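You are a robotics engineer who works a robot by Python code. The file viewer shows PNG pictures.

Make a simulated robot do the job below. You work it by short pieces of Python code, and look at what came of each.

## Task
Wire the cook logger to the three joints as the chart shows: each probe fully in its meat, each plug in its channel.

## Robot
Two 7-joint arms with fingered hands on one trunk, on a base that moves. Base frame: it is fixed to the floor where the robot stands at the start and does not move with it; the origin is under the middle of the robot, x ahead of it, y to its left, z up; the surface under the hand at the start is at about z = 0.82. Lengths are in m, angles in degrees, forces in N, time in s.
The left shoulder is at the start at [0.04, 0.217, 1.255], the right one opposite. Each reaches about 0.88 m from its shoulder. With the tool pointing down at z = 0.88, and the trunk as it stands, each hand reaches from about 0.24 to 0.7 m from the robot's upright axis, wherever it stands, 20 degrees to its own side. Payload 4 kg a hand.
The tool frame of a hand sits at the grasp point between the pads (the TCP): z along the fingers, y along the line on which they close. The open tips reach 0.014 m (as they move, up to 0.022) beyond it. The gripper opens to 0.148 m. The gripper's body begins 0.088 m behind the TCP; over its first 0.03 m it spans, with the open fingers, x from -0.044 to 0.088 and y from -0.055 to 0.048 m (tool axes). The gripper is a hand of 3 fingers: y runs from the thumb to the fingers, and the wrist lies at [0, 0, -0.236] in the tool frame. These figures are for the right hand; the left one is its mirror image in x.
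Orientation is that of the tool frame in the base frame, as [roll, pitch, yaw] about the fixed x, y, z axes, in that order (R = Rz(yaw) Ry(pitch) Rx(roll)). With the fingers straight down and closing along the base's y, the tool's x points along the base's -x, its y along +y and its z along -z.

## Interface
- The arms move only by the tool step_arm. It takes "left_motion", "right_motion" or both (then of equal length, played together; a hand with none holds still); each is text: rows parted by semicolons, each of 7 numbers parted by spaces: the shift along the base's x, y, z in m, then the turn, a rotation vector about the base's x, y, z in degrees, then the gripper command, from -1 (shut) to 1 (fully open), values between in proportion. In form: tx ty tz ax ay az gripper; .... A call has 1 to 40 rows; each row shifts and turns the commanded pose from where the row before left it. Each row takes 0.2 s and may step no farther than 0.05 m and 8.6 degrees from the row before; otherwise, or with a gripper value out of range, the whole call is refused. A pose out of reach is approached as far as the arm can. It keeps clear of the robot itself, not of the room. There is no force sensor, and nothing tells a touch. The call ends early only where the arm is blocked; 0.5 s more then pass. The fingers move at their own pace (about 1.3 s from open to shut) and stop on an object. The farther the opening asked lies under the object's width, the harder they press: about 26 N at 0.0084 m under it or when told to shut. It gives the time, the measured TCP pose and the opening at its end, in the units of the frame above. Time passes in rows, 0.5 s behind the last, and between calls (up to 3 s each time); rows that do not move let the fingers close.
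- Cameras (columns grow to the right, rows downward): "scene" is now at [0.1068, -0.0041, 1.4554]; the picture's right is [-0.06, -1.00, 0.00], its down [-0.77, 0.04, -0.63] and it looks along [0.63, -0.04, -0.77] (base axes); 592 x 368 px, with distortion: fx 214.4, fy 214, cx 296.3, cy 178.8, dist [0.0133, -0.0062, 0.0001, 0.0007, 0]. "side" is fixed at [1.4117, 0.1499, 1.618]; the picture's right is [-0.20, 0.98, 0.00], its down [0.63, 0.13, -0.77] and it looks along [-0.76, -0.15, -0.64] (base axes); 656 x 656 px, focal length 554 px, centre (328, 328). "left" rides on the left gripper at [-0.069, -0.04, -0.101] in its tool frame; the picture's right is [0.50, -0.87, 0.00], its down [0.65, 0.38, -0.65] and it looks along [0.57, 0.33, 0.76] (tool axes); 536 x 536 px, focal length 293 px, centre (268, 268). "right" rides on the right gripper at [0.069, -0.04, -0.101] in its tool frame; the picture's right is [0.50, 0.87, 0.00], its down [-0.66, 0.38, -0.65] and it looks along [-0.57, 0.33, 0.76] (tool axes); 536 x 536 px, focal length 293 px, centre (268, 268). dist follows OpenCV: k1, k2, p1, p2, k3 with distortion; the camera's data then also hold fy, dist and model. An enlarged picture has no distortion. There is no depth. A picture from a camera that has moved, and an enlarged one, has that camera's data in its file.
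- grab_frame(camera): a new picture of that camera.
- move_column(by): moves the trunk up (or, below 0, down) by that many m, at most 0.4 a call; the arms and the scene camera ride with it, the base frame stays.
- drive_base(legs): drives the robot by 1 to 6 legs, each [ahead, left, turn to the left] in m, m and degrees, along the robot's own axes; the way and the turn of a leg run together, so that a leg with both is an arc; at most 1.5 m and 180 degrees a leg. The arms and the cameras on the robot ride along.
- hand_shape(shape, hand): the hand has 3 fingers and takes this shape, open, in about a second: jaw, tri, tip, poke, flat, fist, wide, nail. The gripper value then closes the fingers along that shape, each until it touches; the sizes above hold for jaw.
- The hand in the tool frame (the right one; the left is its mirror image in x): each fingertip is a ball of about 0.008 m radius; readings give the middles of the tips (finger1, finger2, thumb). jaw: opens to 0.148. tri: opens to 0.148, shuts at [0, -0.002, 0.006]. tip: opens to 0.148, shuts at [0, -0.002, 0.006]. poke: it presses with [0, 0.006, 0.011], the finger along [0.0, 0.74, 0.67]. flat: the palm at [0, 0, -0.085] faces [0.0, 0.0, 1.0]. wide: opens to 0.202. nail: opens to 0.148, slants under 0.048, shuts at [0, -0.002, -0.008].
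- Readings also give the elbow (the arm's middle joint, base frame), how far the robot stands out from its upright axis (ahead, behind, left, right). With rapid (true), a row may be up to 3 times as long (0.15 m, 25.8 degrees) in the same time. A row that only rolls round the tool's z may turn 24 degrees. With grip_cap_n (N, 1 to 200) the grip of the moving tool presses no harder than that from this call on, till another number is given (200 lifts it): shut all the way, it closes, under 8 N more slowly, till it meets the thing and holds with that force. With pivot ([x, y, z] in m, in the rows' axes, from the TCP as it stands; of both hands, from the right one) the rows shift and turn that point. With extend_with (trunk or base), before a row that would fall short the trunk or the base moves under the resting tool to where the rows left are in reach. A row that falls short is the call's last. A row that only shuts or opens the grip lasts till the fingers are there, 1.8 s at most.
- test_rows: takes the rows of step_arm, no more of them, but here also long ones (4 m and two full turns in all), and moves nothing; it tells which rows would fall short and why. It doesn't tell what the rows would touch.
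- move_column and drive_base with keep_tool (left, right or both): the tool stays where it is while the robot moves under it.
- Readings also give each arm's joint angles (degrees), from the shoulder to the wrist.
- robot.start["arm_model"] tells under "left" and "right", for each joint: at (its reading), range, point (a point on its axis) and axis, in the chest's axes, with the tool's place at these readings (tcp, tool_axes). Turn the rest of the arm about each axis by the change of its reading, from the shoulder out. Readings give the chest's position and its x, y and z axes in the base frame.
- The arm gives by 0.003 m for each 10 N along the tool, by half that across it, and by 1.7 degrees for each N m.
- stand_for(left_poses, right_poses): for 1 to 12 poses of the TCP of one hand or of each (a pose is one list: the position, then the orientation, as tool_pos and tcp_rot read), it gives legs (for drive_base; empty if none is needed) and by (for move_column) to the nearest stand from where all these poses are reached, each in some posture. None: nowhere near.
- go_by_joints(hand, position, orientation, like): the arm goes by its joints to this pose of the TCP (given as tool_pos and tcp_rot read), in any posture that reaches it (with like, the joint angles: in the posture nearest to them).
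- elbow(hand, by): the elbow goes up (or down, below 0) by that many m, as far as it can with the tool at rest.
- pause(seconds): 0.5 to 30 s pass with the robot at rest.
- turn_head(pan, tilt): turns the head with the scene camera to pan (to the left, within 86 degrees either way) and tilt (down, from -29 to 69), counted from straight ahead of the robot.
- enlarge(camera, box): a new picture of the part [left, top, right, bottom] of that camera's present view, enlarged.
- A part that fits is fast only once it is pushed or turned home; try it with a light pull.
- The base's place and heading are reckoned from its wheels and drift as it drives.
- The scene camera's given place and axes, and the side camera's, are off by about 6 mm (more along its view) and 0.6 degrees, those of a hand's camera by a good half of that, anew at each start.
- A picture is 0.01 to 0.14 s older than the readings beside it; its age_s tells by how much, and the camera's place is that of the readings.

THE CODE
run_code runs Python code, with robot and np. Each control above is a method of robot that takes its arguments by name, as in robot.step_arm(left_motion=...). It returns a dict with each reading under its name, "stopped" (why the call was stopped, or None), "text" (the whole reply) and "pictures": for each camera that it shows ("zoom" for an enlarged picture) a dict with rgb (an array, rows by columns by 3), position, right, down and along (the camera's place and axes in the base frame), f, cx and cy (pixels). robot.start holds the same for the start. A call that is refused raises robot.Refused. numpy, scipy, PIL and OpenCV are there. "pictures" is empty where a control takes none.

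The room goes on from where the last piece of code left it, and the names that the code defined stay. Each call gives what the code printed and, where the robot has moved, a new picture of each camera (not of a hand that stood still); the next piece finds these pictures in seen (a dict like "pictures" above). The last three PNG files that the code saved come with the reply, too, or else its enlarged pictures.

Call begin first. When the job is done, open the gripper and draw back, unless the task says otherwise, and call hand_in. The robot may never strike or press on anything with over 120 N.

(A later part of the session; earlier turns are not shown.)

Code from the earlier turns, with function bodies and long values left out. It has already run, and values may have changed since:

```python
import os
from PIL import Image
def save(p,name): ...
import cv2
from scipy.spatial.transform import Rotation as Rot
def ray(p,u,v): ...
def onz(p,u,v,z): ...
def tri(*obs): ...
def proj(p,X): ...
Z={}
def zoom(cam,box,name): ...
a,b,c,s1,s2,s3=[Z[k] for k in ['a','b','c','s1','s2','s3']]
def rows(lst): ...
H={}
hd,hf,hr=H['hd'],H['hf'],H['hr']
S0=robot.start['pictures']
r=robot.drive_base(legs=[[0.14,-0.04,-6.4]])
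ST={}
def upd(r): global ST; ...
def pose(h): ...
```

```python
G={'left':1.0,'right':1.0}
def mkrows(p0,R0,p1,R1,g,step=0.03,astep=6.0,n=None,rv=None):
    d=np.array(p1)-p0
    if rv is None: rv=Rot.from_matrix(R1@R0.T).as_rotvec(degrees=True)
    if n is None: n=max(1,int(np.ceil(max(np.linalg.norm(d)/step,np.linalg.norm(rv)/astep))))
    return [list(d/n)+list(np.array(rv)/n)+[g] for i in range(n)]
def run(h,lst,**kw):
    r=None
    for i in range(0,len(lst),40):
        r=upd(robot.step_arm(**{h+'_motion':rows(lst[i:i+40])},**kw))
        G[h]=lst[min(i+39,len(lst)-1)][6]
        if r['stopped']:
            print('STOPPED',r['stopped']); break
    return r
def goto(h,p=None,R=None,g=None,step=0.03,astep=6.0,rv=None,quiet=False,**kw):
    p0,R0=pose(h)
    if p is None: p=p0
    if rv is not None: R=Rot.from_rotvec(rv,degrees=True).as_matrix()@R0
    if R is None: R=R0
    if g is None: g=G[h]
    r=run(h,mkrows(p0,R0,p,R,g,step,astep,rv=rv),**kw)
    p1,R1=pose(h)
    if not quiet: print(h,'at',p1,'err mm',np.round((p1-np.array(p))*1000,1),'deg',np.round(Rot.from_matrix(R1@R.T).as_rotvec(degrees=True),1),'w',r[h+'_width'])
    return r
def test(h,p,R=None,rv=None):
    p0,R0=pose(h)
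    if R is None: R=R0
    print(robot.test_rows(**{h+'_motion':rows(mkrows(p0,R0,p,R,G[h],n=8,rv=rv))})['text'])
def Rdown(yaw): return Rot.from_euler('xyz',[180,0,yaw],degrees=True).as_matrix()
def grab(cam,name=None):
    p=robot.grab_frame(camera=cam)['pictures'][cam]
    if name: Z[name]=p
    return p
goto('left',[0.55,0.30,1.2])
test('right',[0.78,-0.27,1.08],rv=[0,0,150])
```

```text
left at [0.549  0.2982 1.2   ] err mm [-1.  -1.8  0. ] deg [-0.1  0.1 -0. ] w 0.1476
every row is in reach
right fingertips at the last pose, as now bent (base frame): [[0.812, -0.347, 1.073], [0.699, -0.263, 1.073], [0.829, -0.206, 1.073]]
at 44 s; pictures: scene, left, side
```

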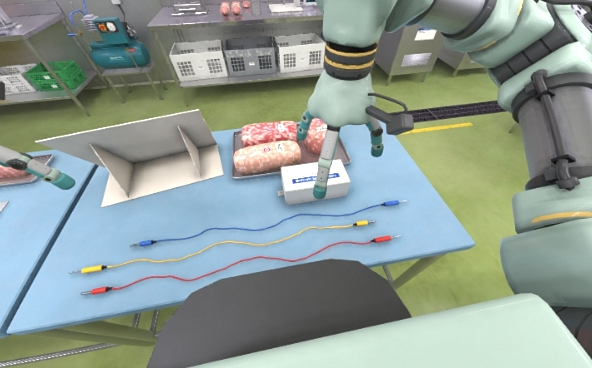

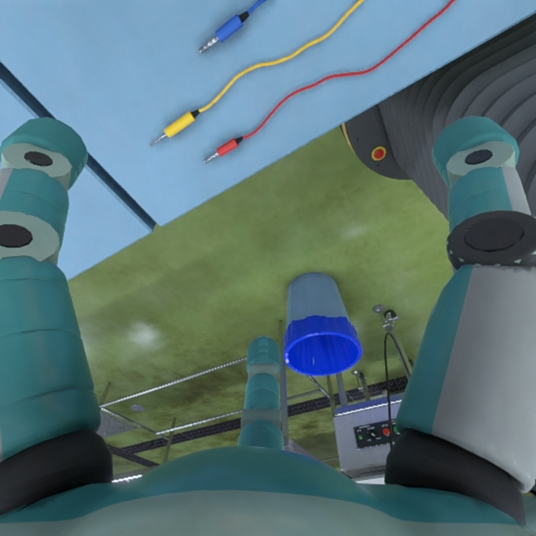

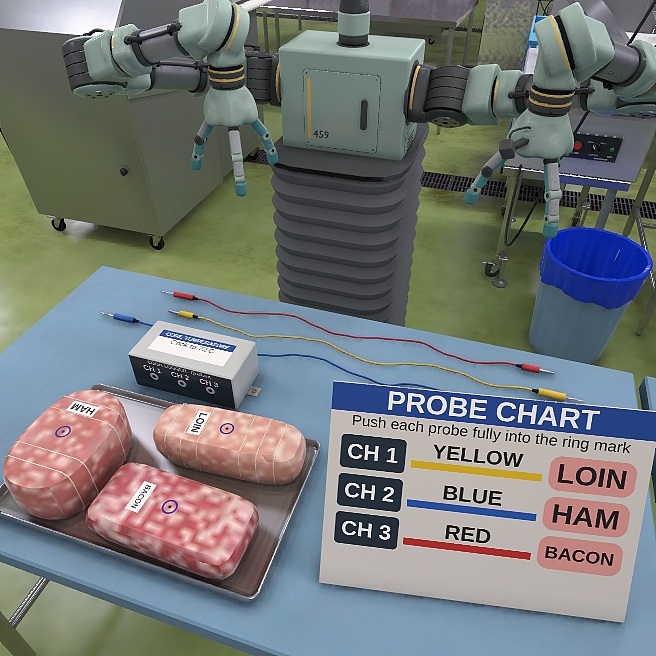

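```python
goto('right',[0.78,-0.27,1.06],rv=[0,0,150])
p=grab('right','g1')
zoom('right',[60,60,476,360],'g1z')
print(ST['right_joint angles'],ST['chest position'])
```

```text
right at [ 0.7807 -0.2714  1.0582] err mm [ 0.7 -1.4 -1.8] deg [-0.2  0.2 -0.2] w 0.146
[99.0, 10.9, -106.9, 41.3, -106.2, 105.0, -64.1] [0.1438, -0.046, 1.2544]
at 50 s; pictures: scene, right, side, g1z.png
```

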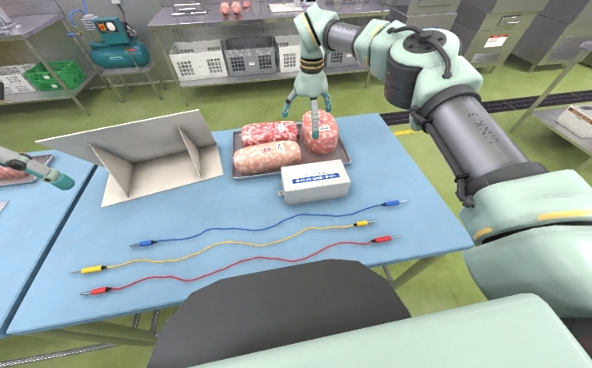

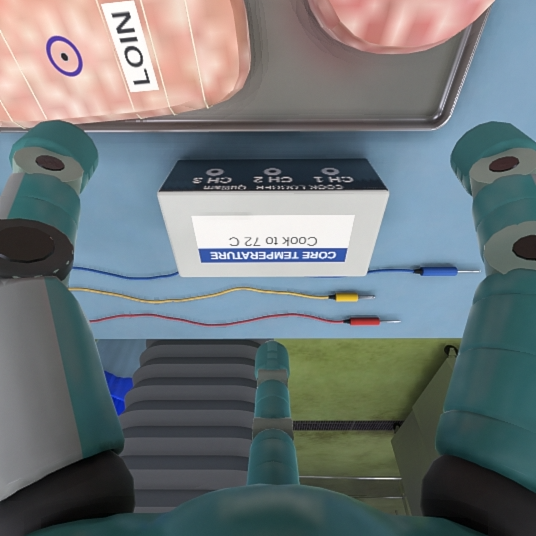

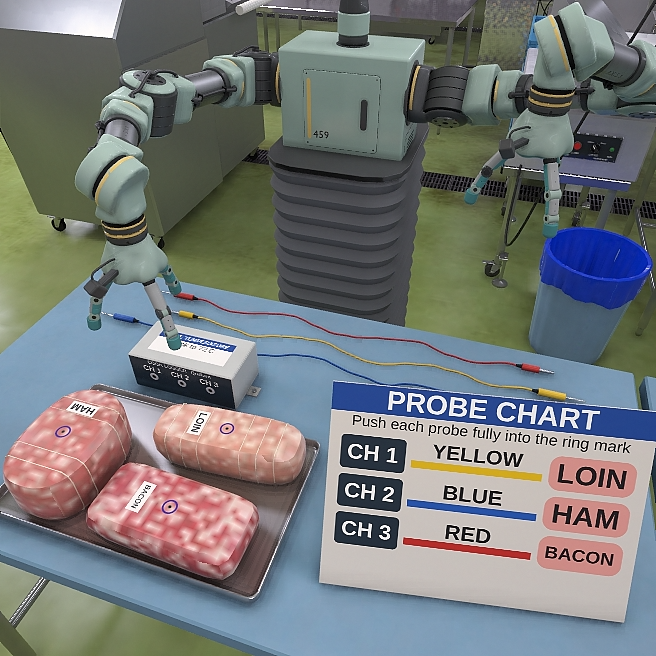

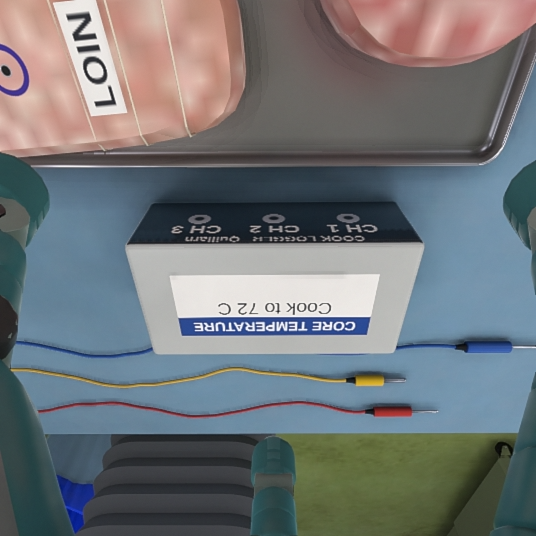

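```python
g1=Z['g1'];g1z=Z['g1z']
for nm,o1,o2 in [('ch1',(171,372),(348,218)),('ch2',(278,399),(273,219)),('ch3',(387,427),(199,219)),('top+v',(472,381),(126,244)),('top-v',(71,285),(423,242)),('bot+v',(484,497),(150,204)),('bot-v',(105,400),(396,203)),('loin',(451,573),(6,71))]:
    print(nm,tri((a,*o1),(g1z,*o2)))
goto('right',[0.74,-0.22,1.02])
grab('right','g2');zoom('right',[60,0,476,300],'g2z')
```

```text
ch1 (array([ 0.7282, -0.3309,  0.8623]), [0.0016, 0.0016])
ch2 (array([ 0.7348, -0.2708,  0.8616]), [0.0013, 0.0013])
ch3 (array([ 0.7421, -0.2111,  0.8612]), [0.0013, 0.0013])
top+v (array([ 0.7452, -0.1626,  0.9033]), [0.0028, 0.0028])
top-v (array([ 0.725 , -0.3753,  0.9105]), [0.0021, 0.0021])
bot+v (array([ 0.7473, -0.1636,  0.8268]), [0.0013, 0.0013])
bot-v (array([ 0.7209, -0.379 ,  0.8259]), [0.0018, 0.0018])
loin (array([ 0.8541, -0.1342,  0.9009]), [0.0012, 0.0012])
right at [ 0.7375 -0.2203  1.0195] err mm [-2.5 -0.3 -0.5] deg [-0.1 -0.1 -0.1] w 0.146
at 51 s; pictures: scene, right, side, g2z.png
```

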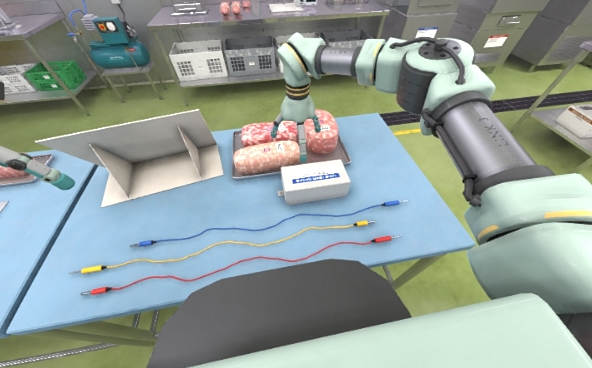

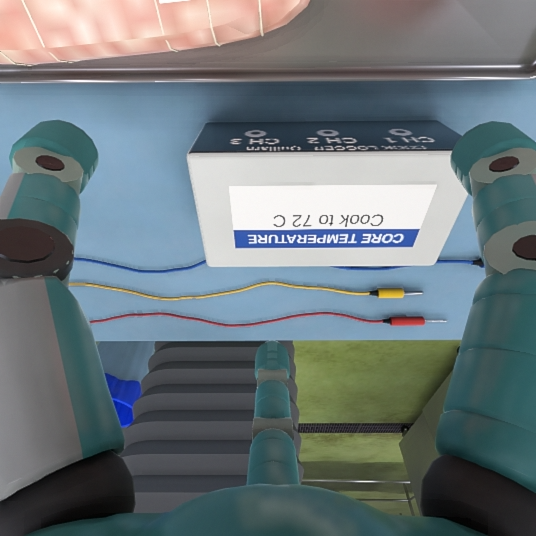

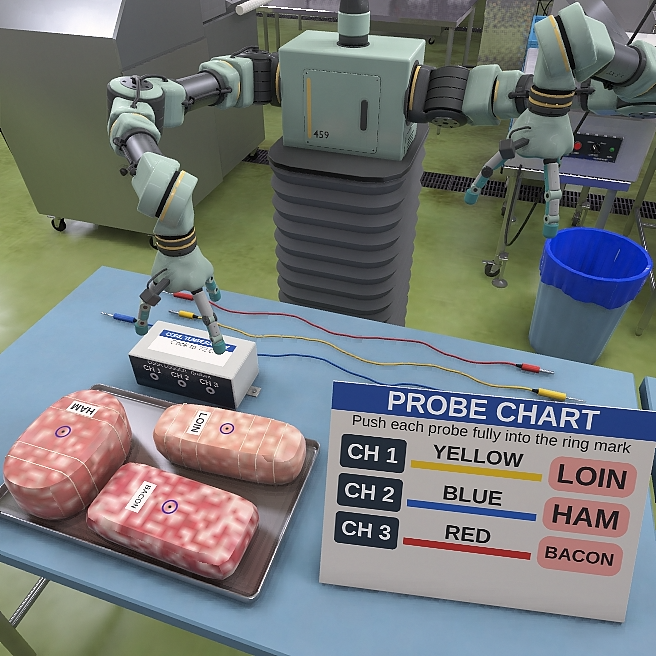

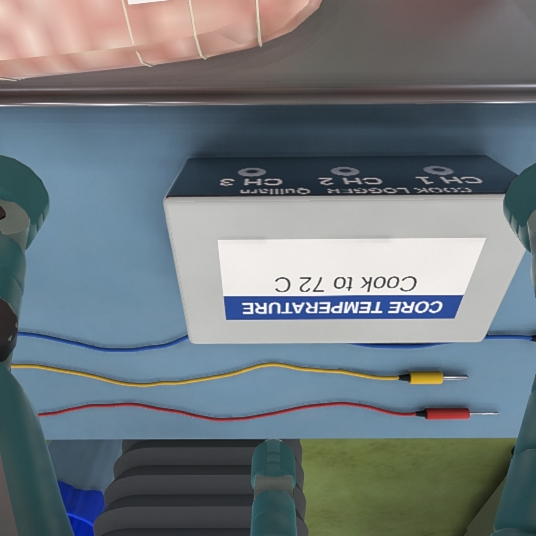

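```python
th=np.radians(-6.2); U=np.array([np.cos(th),np.sin(th),0]); V=np.array([-np.sin(th),np.cos(th),0]); W=np.array([0,0,1.])
def uv(X): return np.array([X@U,X@V,X[2]])
def xyz(u,v,z): return u*U+v*V+z*W
g2z=Z['g2z']
for nm,X in [('ch1',[0.7282,-0.3309,0.8623]),('ch2',[0.7348,-0.2708,0.8616]),('ch3',[0.7421,-0.2111,0.8612]),('loin',[0.8541,-0.1342,0.9009])]: print(nm,uv(np.array(X)))
for px in [(10,78),(100,71),(150,66),(205,58),(260,46),(300,28),(322,2)]:
    print('loin edge',px,uv(onz(g2z,*px,0.885)),uv(onz(g2z,*px,0.865)))
print('rim',uv(onz(g2z,260,96,.84)),uv(onz(g1z,260,162,.84)))
for px in [(325,10),(360,48),(420,67),(480,58),(520,35)]:
    print('ham edge',px,uv(onz(g1z,*px,0.90)))
for px in [(245,60),(240,100),(215,125),(190,135),(100,148)]:
    print('loin end',px,uv(onz(g1z,*px,0.88)))
sc=seen['scene']
print('ham ring',uv(tri((c,125,209),(sc,320,120))[0]))
```

```text
ch1 [ 0.7597 -0.2503  0.8623]
ch2 [ 0.7597 -0.1899  0.8616]
ch3 [ 0.7606 -0.1297  0.8612]
loin [ 0.8636 -0.0412  0.9009]
loin edge (10, 78) [ 0.816  -0.0112  0.885 ] [ 0.8143 -0.0001  0.865 ]
loin edge (100, 71) [ 0.8182 -0.0576  0.885 ] [ 0.8167 -0.0505  0.865 ]
loin edge (150, 66) [ 0.8199 -0.0832  0.885 ] [ 0.8185 -0.0783  0.865 ]
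loin edge (205, 58) [ 0.8227 -0.1111  0.885 ] [ 0.8216 -0.1085  0.865 ]
loin edge (260, 46) [ 0.827  -0.1384  0.885 ] [ 0.8262 -0.1382  0.865 ]
loin edge (300, 28) [ 0.8335 -0.1576  0.885 ] [ 0.8332 -0.159   0.865 ]
loin edge (322, 2) [ 0.8425 -0.1674  0.885 ] [ 0.843  -0.1696  0.865 ]
rim [ 0.8008 -0.1373  0.84  ] [ 0.7985 -0.1808  0.84  ]
ham edge (325, 10) [ 0.8876 -0.2174  0.9   ]
ham edge (360, 48) [ 0.8718 -0.2377  0.9   ]
ham edge (420, 67) [ 0.863  -0.2724  0.9   ]
ham edge (480, 58) [ 0.8665 -0.3045  0.9   ]
ham edge (520, 35) [ 0.8761 -0.3225  0.9   ]
loin end (245, 60) [ 0.8661 -0.1741  0.88  ]
loin end (240, 100) [ 0.846  -0.1699  0.88  ]
loin end (215, 125) [ 0.8324 -0.1528  0.88  ]
loin end (190, 135) [ 0.8268 -0.1356  0.88  ]
loin end (100, 148) [ 0.8199 -0.0738  0.88  ]
ham ring [ 0.9681 -0.2746  0.9327]
at 51 s; pictures: none, as the robot has not moved
```

```python
side=S0['side']
P=np.array([0.72,-0.2,1.2])
d=np.array(side['position'])-P; d/=np.linalg.norm(d)
az=np.degrees(np.arctan2(d[1],d[0])); print(az,np.degrees(np.arcsin(d[2])))
# tool -x toward the side camera
R=Rdown(180+az)
p0,R0=pose('right')
yaw0=np.degrees(np.arctan2(R0[1,0],R0[0,0])); print(yaw0)
goto('right',P,rv=[0,0,(180+az-360)-yaw0],g=0)
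def rect(p,h,plane_x=0,name=None,s=5,ylim=(-.08,.08),zlim=(-.13,.03)):
    t,R=pose(h)
    ys=np.arange(ylim[0],ylim[1],0.001/s); zs=np.arange(zlim[0],zlim[1],0.001/s)
    YY,ZZ=np.meshgrid(ys,zs)
    X=t+plane_x*R[:,0]+YY[...,None]*R[:,1]+ZZ[...,None]*R[:,2]
    dd=X-np.array(p['position']); zz=dd@p['along']
    mu=p['cx']+p['f']*(dd@p['right'])/zz; mv=p['cy']+p['f']*(dd@p['down'])/zz
    im=cv2.remap(p['rgb'],mu.astype('f4'),mv.astype('f4'),cv2.INTER_CUBIC)
    im=np.ascontiguousarray(im)
    for y in np.arange(-.08,.081,.01):
        i=int((y-ylim[0])*1000*s); cv2.line(im,(i,0),(i,im.shape[0]),(255,0,0) if abs(y)<1e-6 else (255,255,0),1)
    for z in np.arange(-.13,.031,.01):
        i=int((z-zlim[0])*1000*s); cv2.line(im,(0,i),(im.shape[1],i),(255,0,0) if abs(z)<1e-6 else (255,255,0),1)
    Image.fromarray(im).save(name+'.png')
def grip(h,g,**kw):
    r=run(h,[[0,0,0,0,0,0,g]],**kw); print(h,'w',r[h+'_width'],r[h+'_fingertips']); return r
def zat(cam,X,half,name,p=None):
    p=p or (side if cam=='side' else grab(cam))
    u,v=proj(p,X); H_,W_=p['rgb'].shape[:2]
    hh=half*H_/W_
    u=min(max(u,half),W_-half); v=min(max(v,hh),H_-hh)
    return zoom(cam,[u-half,v-hh,u+half,v+hh],name)
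grip('right',-0.72)
p=zat('side',P+[0,0,.05],70,'tmp'); os.remove('tmp.png'); rect(p,'right',0,'f_jaw')
grip('right',-1)
p=zat('side',P+[0,0,.05],70,'tmp'); os.remove('tmp.png'); rect(p,'right',0,'f_shut')
upd(robot.hand_shape(shape='poke',hand='right'))
p=zat('side',P+[0,0,.05],70,'tmp'); os.remove('tmp.png'); rect(p,'right',0,'f_poke')
print(ST['right_fingertips'])
```

```text
26.832801962121916 28.335360588061086
-37.0
right at [ 0.7225 -0.2007  1.2011] err mm [ 2.5 -0.7  1.1] deg [-0.4 -0.4  0.1] w 0.0736
right w 0.019 [[0.0132, 0.0079, 0.0046], [-0.0122, 0.0081, 0.0056], [0.0002, -0.0176, 0.005]]
right w 0.0 [[0.0056, 0.0039, 0.0058], [-0.0064, 0.0047, 0.006], [-0.0007, -0.0056, 0.0054]]
[[0.0147, 0.0087, -0.0292], [-0.0147, 0.0078, -0.029], [-0.0003, 0.0054, 0.0043]]
at 61 s; pictures: scene, right, side, f_jaw.png, f_shut.png, f_poke.png
```

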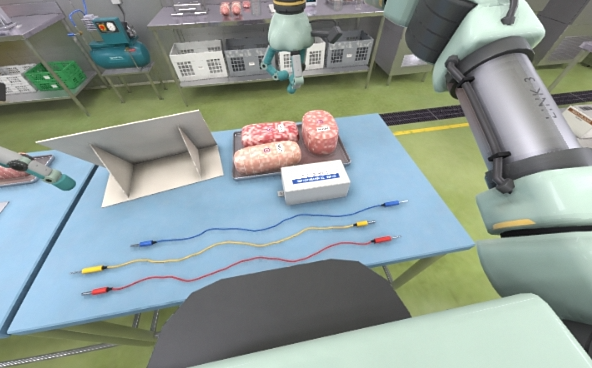

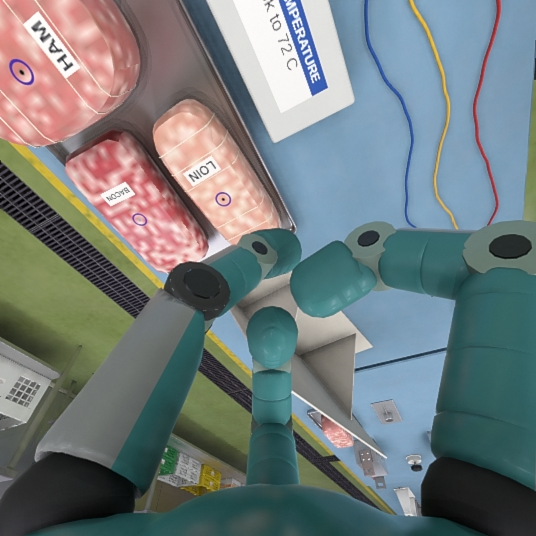

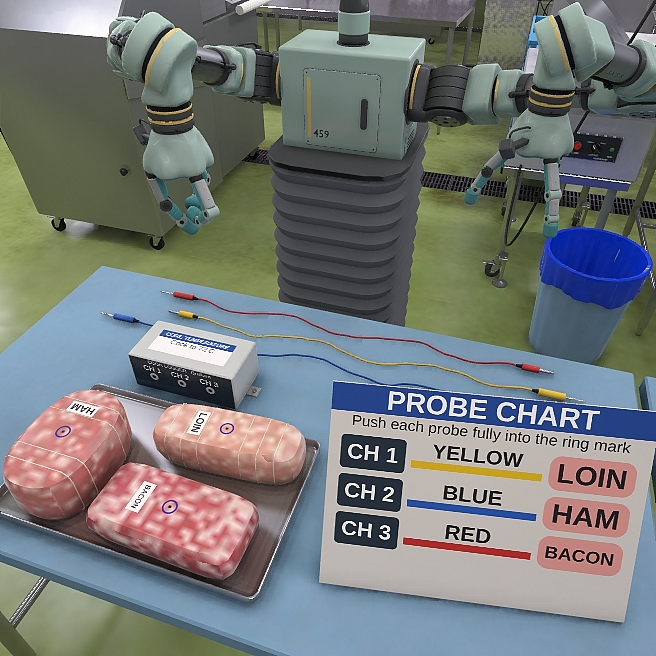

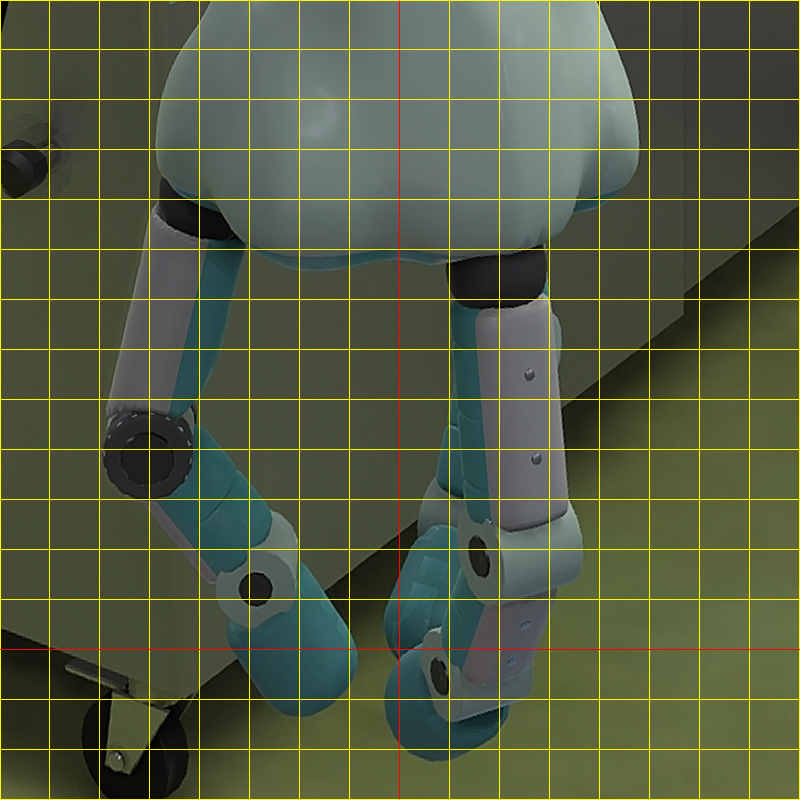

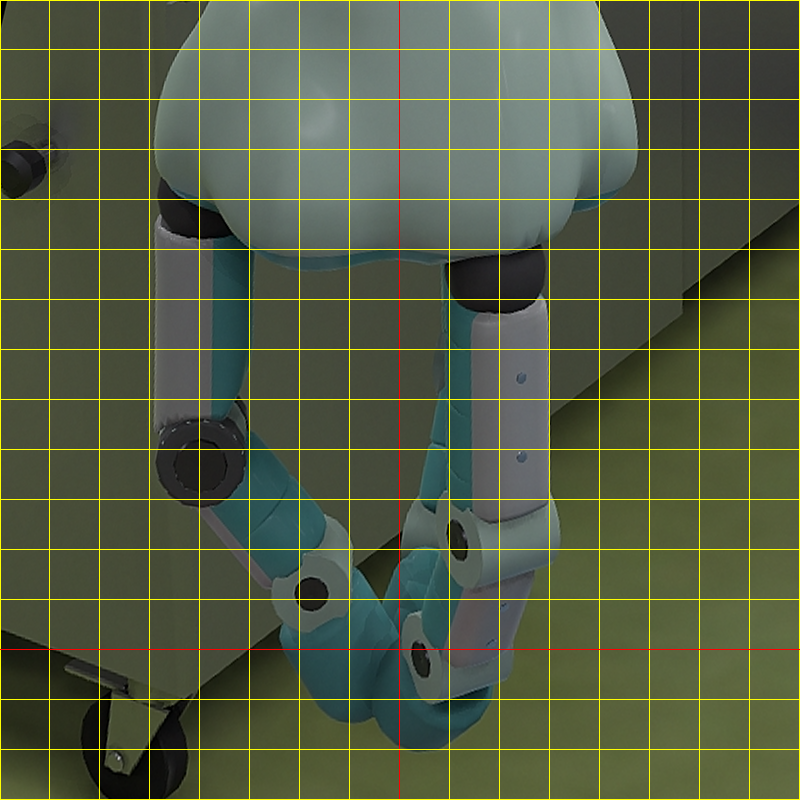

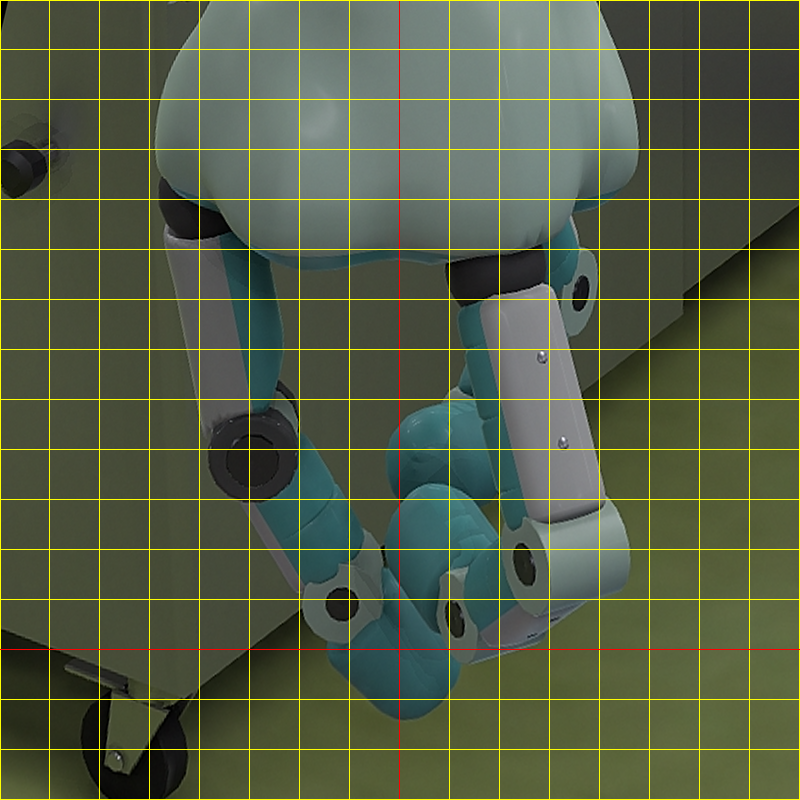

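```python
upd(robot.hand_shape(shape='jaw',hand='right')); G['right']=1.0
# camera on the near side, looking along +u
R=Rdown(180+30-6.2)
Rt=Rot.from_rotvec(-V*np.radians(5)).as_matrix()@R
goto('right',xyz(0.86,-0.17,1.16),Rt)
p=grab('right','top1')
def topview(p,z,name,ul=(0.62,1.14),vl=(-0.45,0.15),s=1.6,grid=0.02):
    us=np.arange(ul[1],ul[0],-0.001/s); vs=np.arange(vl[1],vl[0],-0.001/s)
    VV,UU=np.meshgrid(vs,us)
    X=UU[...,None]*U+VV[...,None]*V+z*W
    dd=X-np.array(p['position']); zz=dd@p['along']
    mu=p['cx']+p['f']*(dd@p['right'])/zz; mv=p['cy']+p['f']*(dd@p['down'])/zz
    im=np.ascontiguousarray(cv2.remap(p['rgb'],mu.astype('f4'),mv.astype('f4'),cv2.INTER_CUBIC))
    ov=im.copy()
    for u in np.arange(np.ceil(ul[0]/grid)*grid,ul[1],grid):
        i=int((ul[1]-u)*1000*s); cv2.line(ov,(0,i),(im.shape[1],i),(255,255,0),1)
    for v in np.arange(np.ceil(vl[0]/grid)*grid,vl[1],grid):
        i=int((vl[1]-v)*1000*s); cv2.line(ov,(i,0),(i,im.shape[0]),(255,255,0),1)
    im=cv2.addWeighted(im,.7,ov,.3,0)
    for u in np.arange(np.ceil(ul[0]/grid)*grid,ul[1],grid*2):
        i=int((ul[1]-u)*1000*s); cv2.putText(im,'%.2f'%u,(0,i),0,.4,(255,255,255),1)
    for v in np.arange(np.ceil(vl[0]/grid)*grid,vl[1],grid*2):
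        i=int((vl[1]-v)*1000*s); cv2.putText(im,'%.2f'%v,(i,12),0,.4,(255,255,255),1)
    Image.fromarray(im).save(name+'.png')
topview(p,0.88,'tv1')
topview(c,0.90,'tv2')
```

```text
right at [ 0.7978 -0.2405  1.1738] err mm [-38.8  21.4  13.8] deg [0.3 2.  1.2] w 0.1473
at 63 s; pictures: scene, right, side, tv1.png, tv2.png
```

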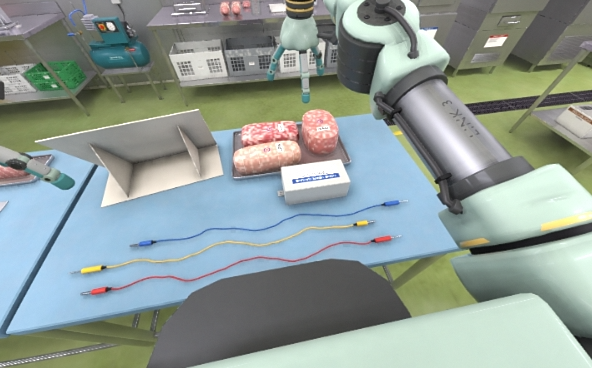

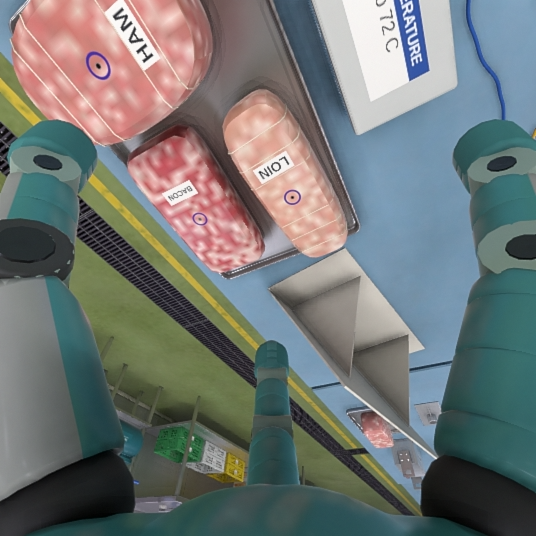

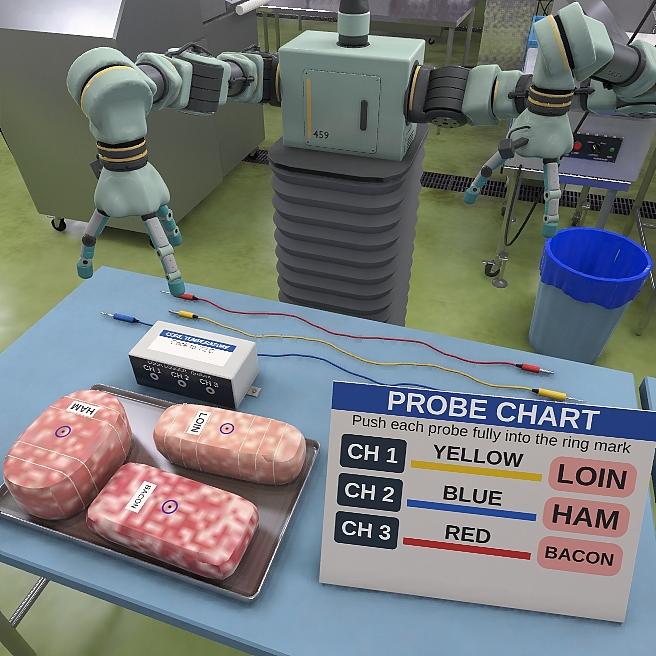

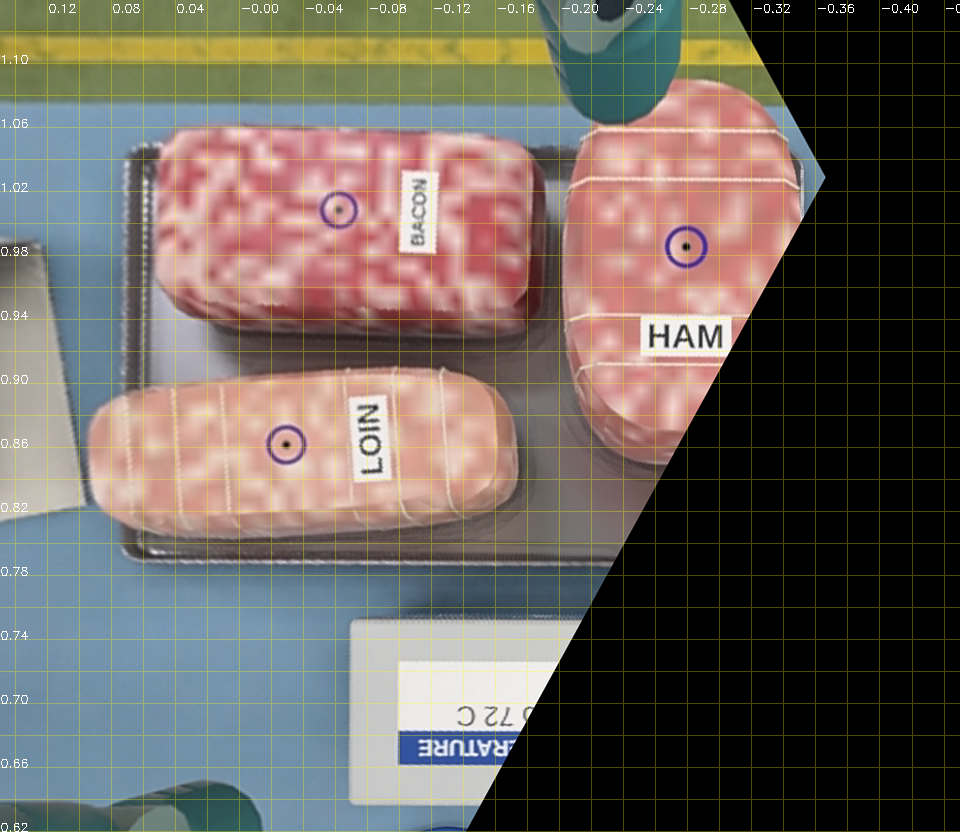

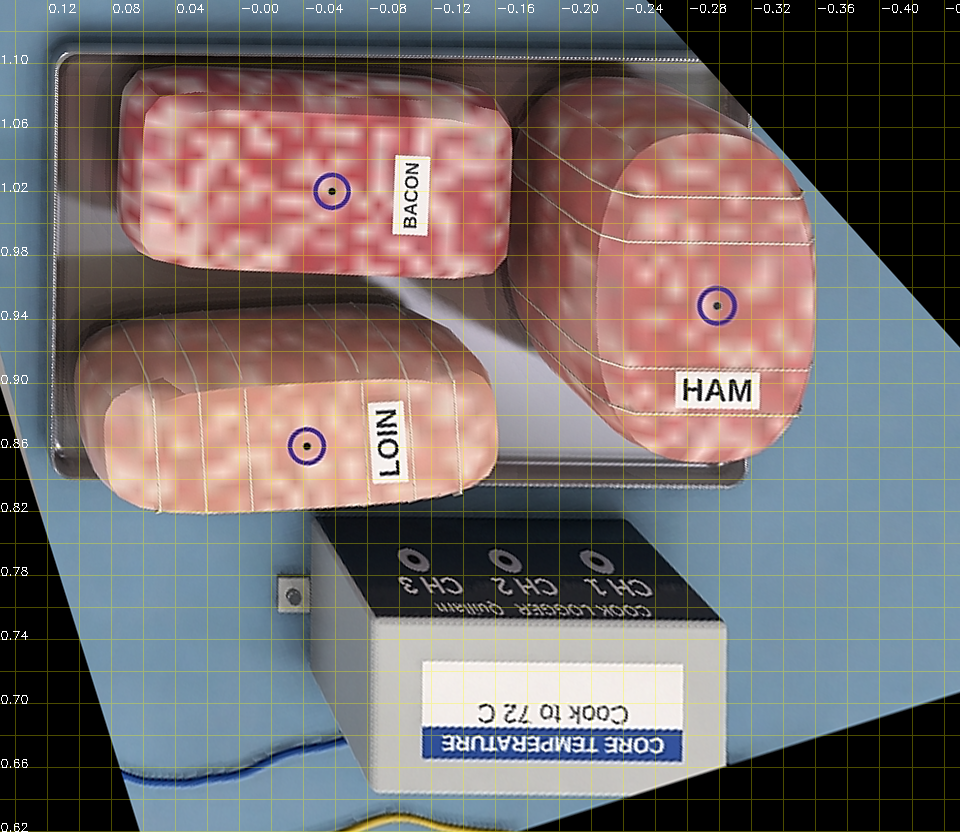

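```python
def yawof(h):
    p,R=pose(h); return np.degrees(np.arctan2(R[1,0],R[0,0]))
goto('right',xyz(0.55,-0.36,1.12),Rdown(180-6.2+30))
goto('left',xyz(0.70,0.02,1.0),Rdown(180-6.2-30))
goto('left',xyz(0.705,0.02,0.93))
def tips(h):
    p,R=pose(h); return np.array([p+R@np.array(t) for t in ST[h+'_fingertips']])
print([uv(t) for t in tips('left')])
```

```text
right at [ 0.5034 -0.4175  1.1187] err mm [-4.5 -0.2 -1.3] deg [ 0.2 -0.   0. ] w 0.1473
left at [ 0.7012 -0.0568  0.9995] err mm [ 3.1 -1.1 -0.5] deg [ 0.2 -0.1  0.4] w 0.1476
left at [ 0.7028 -0.055   0.9273] err mm [-0.2  1.3 -2.7] deg [0. 0. 0.] w 0.1476
[array([0.7869, 0.0226, 0.921 ]), array([0.6633, 0.0922, 0.922 ]), array([ 0.6639, -0.05  ,  0.9208])]
at 72 s; pictures: scene, right, left, side
```

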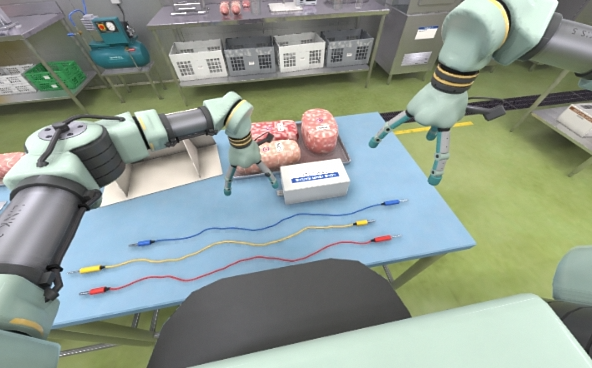

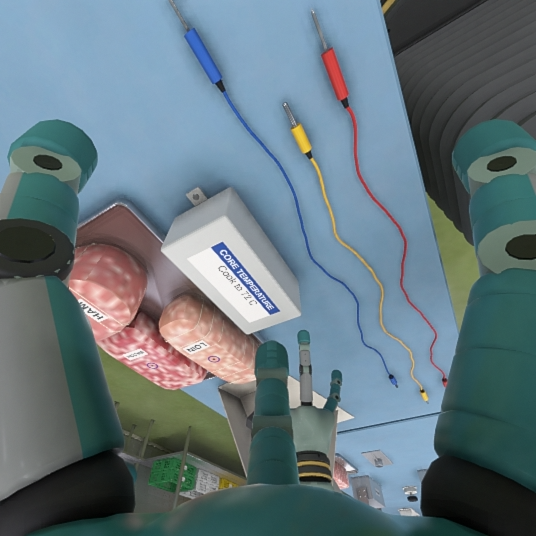

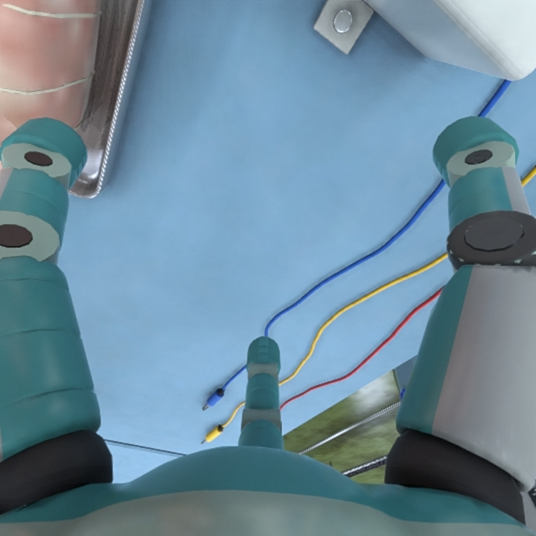

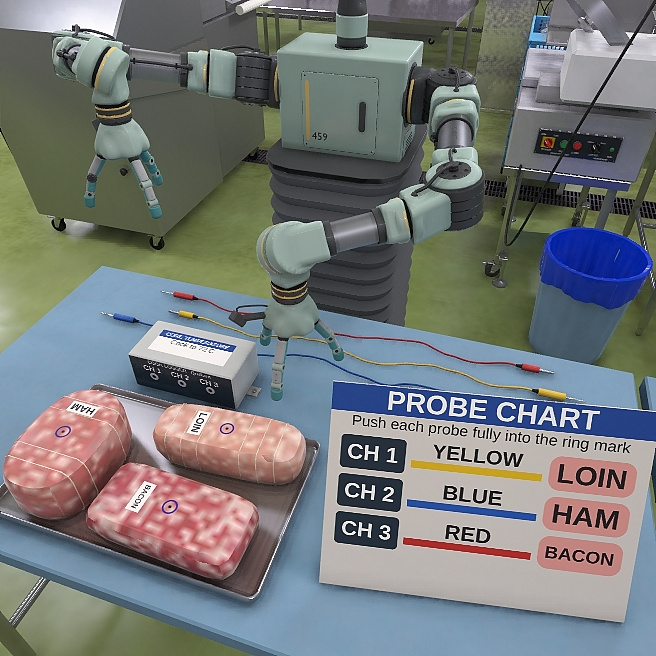

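```python
def zq(cam,box):
    return robot.enlarge(camera=cam,box=[int(round(b)) for b in box])['pictures']['zoom']
def ringpos(p):
    im=p['rgb'].astype(int); m=((im[...,2]-im[...,1])>40)&(im[...,2]>im[...,0]+15)&(im[...,1]<90)
    n,lab,st,cen=cv2.connectedComponentsWithStats(m.astype('u1'))
    i=1+np.argmax(st[1:,4]); ys,xs=np.nonzero(lab==i)
    (cx,cy),ax,an=cv2.fitEllipse(np.c_[xs,ys].astype('f4'))
    return cx,cy
def rel(h,d,n=1,rv=(0,0,0),g=None,**kw):
    return run(h,[list(np.array(d)/n)+list(np.array(rv)/n)+[G[h] if g is None else g]]*n,**kw)
LB=[172,373,282,483]
p=zq('side',LB); loin0=onz(p,*ringpos(p),0.901); print(uv(loin0))
goto('left',xyz(0.712,0.02,0.876),step=0.015)
for i in range(6):
    rel('left',U*0.003)
    p=zq('side',LB)
    print(uv(pose('left')[0]),ST['left_fingertips'][0],uv(tips('left')[0]),np.round((uv(onz(p,*ringpos(p),0.901))-uv(loin0))*1000,1))
    if np.hypot(*ST['left_fingertips'][0][:2])<0.079: break
zoom('side',[200,330,330,460],'t')
```

```text
[ 0.8625 -0.0406  0.901 ]
left at [ 0.7108 -0.0578  0.8767] err mm [ 0.8 -0.8  0.7] deg [-0.   0.1  0. ] w 0.1476
[0.7157 0.0196 0.8775] [-0.0709, 0.0418, 0.0064] [0.798  0.021  0.8712] [-0.  0.  0.]
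[0.7176 0.0184 0.8779] [-0.0709, 0.0418, 0.0064] [0.7999 0.0196 0.8716] [-0.  0. -0.]
[0.7204 0.0204 0.8775] [-0.0709, 0.0418, 0.0064] [0.8027 0.0216 0.8712] [-0.  0.  0.]
[0.7224 0.021  0.8758] [-0.0709, 0.0418, 0.0064] [0.8047 0.0222 0.8695] [0.1 0.  0. ]
[0.7262 0.0204 0.8772] [-0.0671, 0.0384, 0.0077] [0.8036 0.0201 0.8694] [ 0.1  0.1 -0. ]
at 77 s; pictures: scene, left, side, t.png
```

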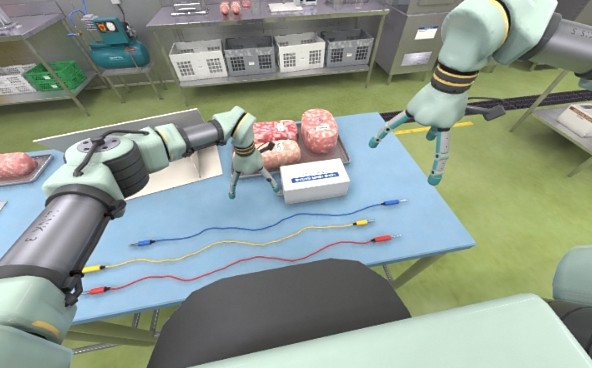

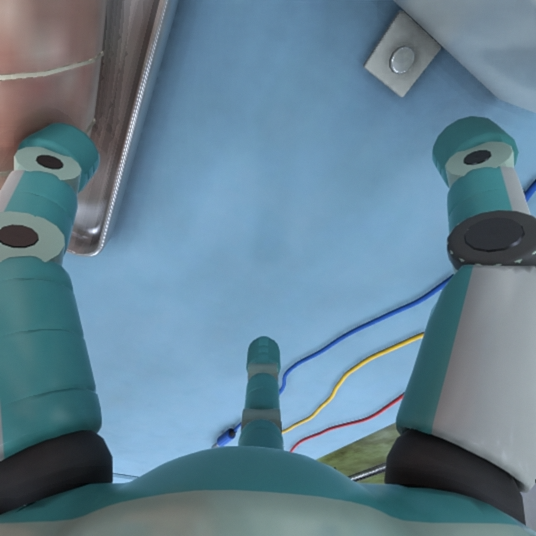

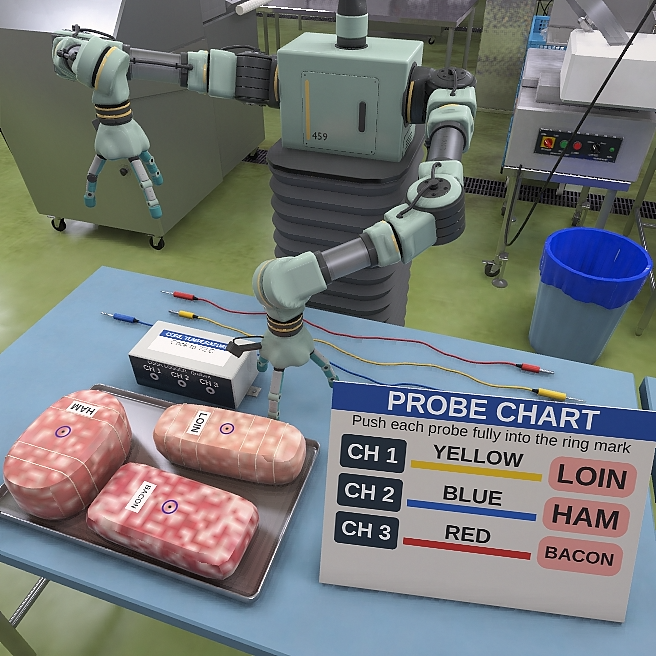

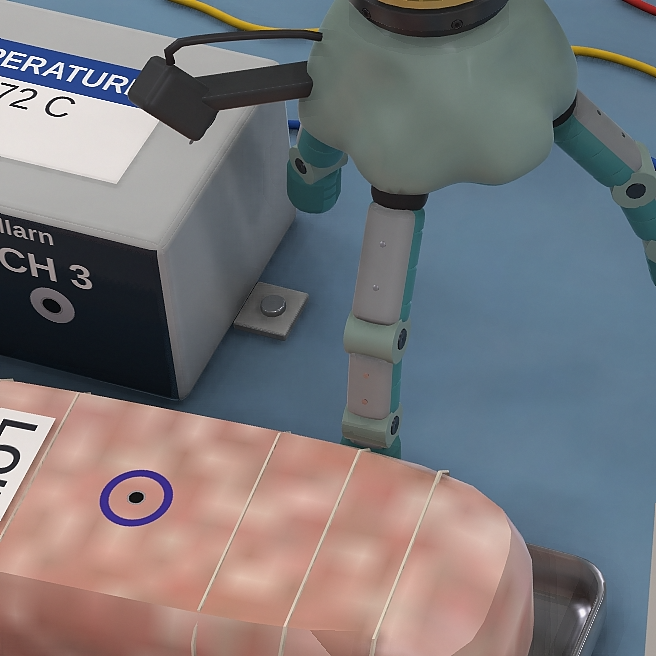

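```python
for i in range(4):
    rel('left',U*0.003)
    p=zq('side',LB)
    dl=(uv(onz(p,*ringpos(p),0.901))-uv(loin0))*1000
    print(uv(pose('left')[0]),ST['left_tcp_rot'],ST['left_fingertips'][0],uv(tips('left')[0]),np.round(dl,2))
    if abs(dl[0])>2: break
```

```text
[0.7289 0.0217 0.8759] [179.8, -0.2, 144.0] [-0.0681, 0.0393, 0.0073] [0.8075 0.022  0.8685] [ 2.71  0.19 -0.  ]
at 77 s; pictures: scene, side, 094_zoom.png
```

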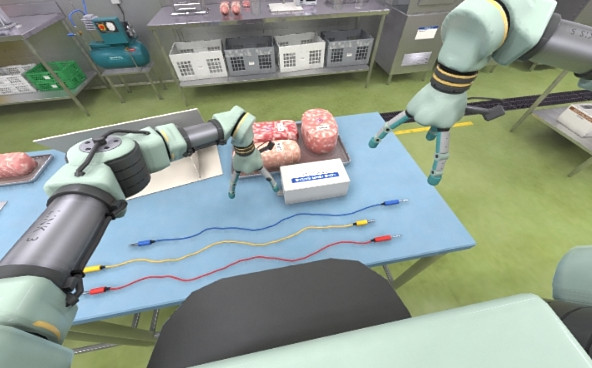

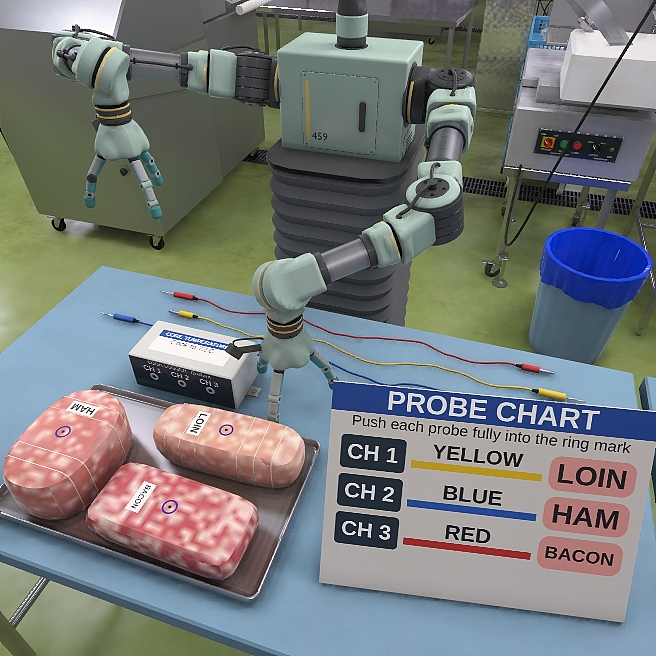

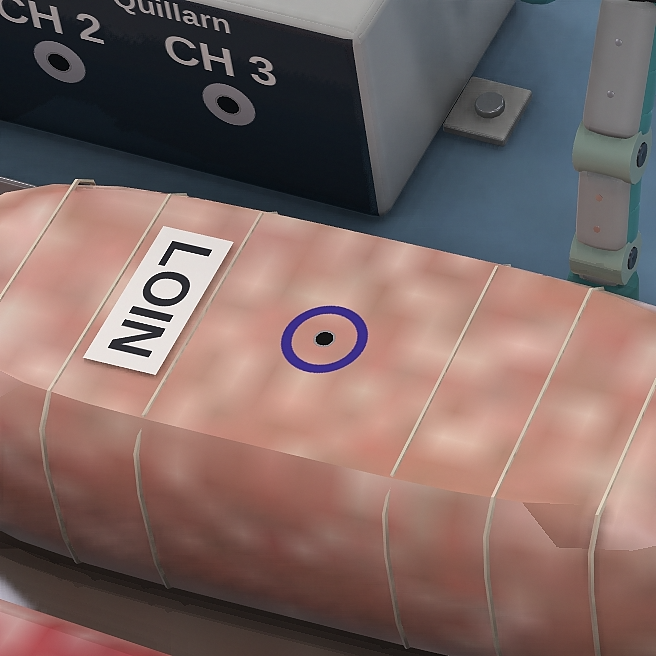

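```python
rel('left',-U*0.04,n=3)
pl=grab('left','l1')
zoom('left',[0,0,268,268],'l1z')
goto('left',xyz(0.70,-0.0,0.93))
zoom('left',[0,0,268,268],'l2z')
zoom('side',[250,410,350,510],'t')
```

```text
left at [ 0.6958 -0.0733  0.9277] err mm [-0.1  2.3 -2.3] deg [-0.   0.1  0. ] w 0.1479
at 80 s; pictures: scene, left, side, l1z.png, l2z.png, t.png
```

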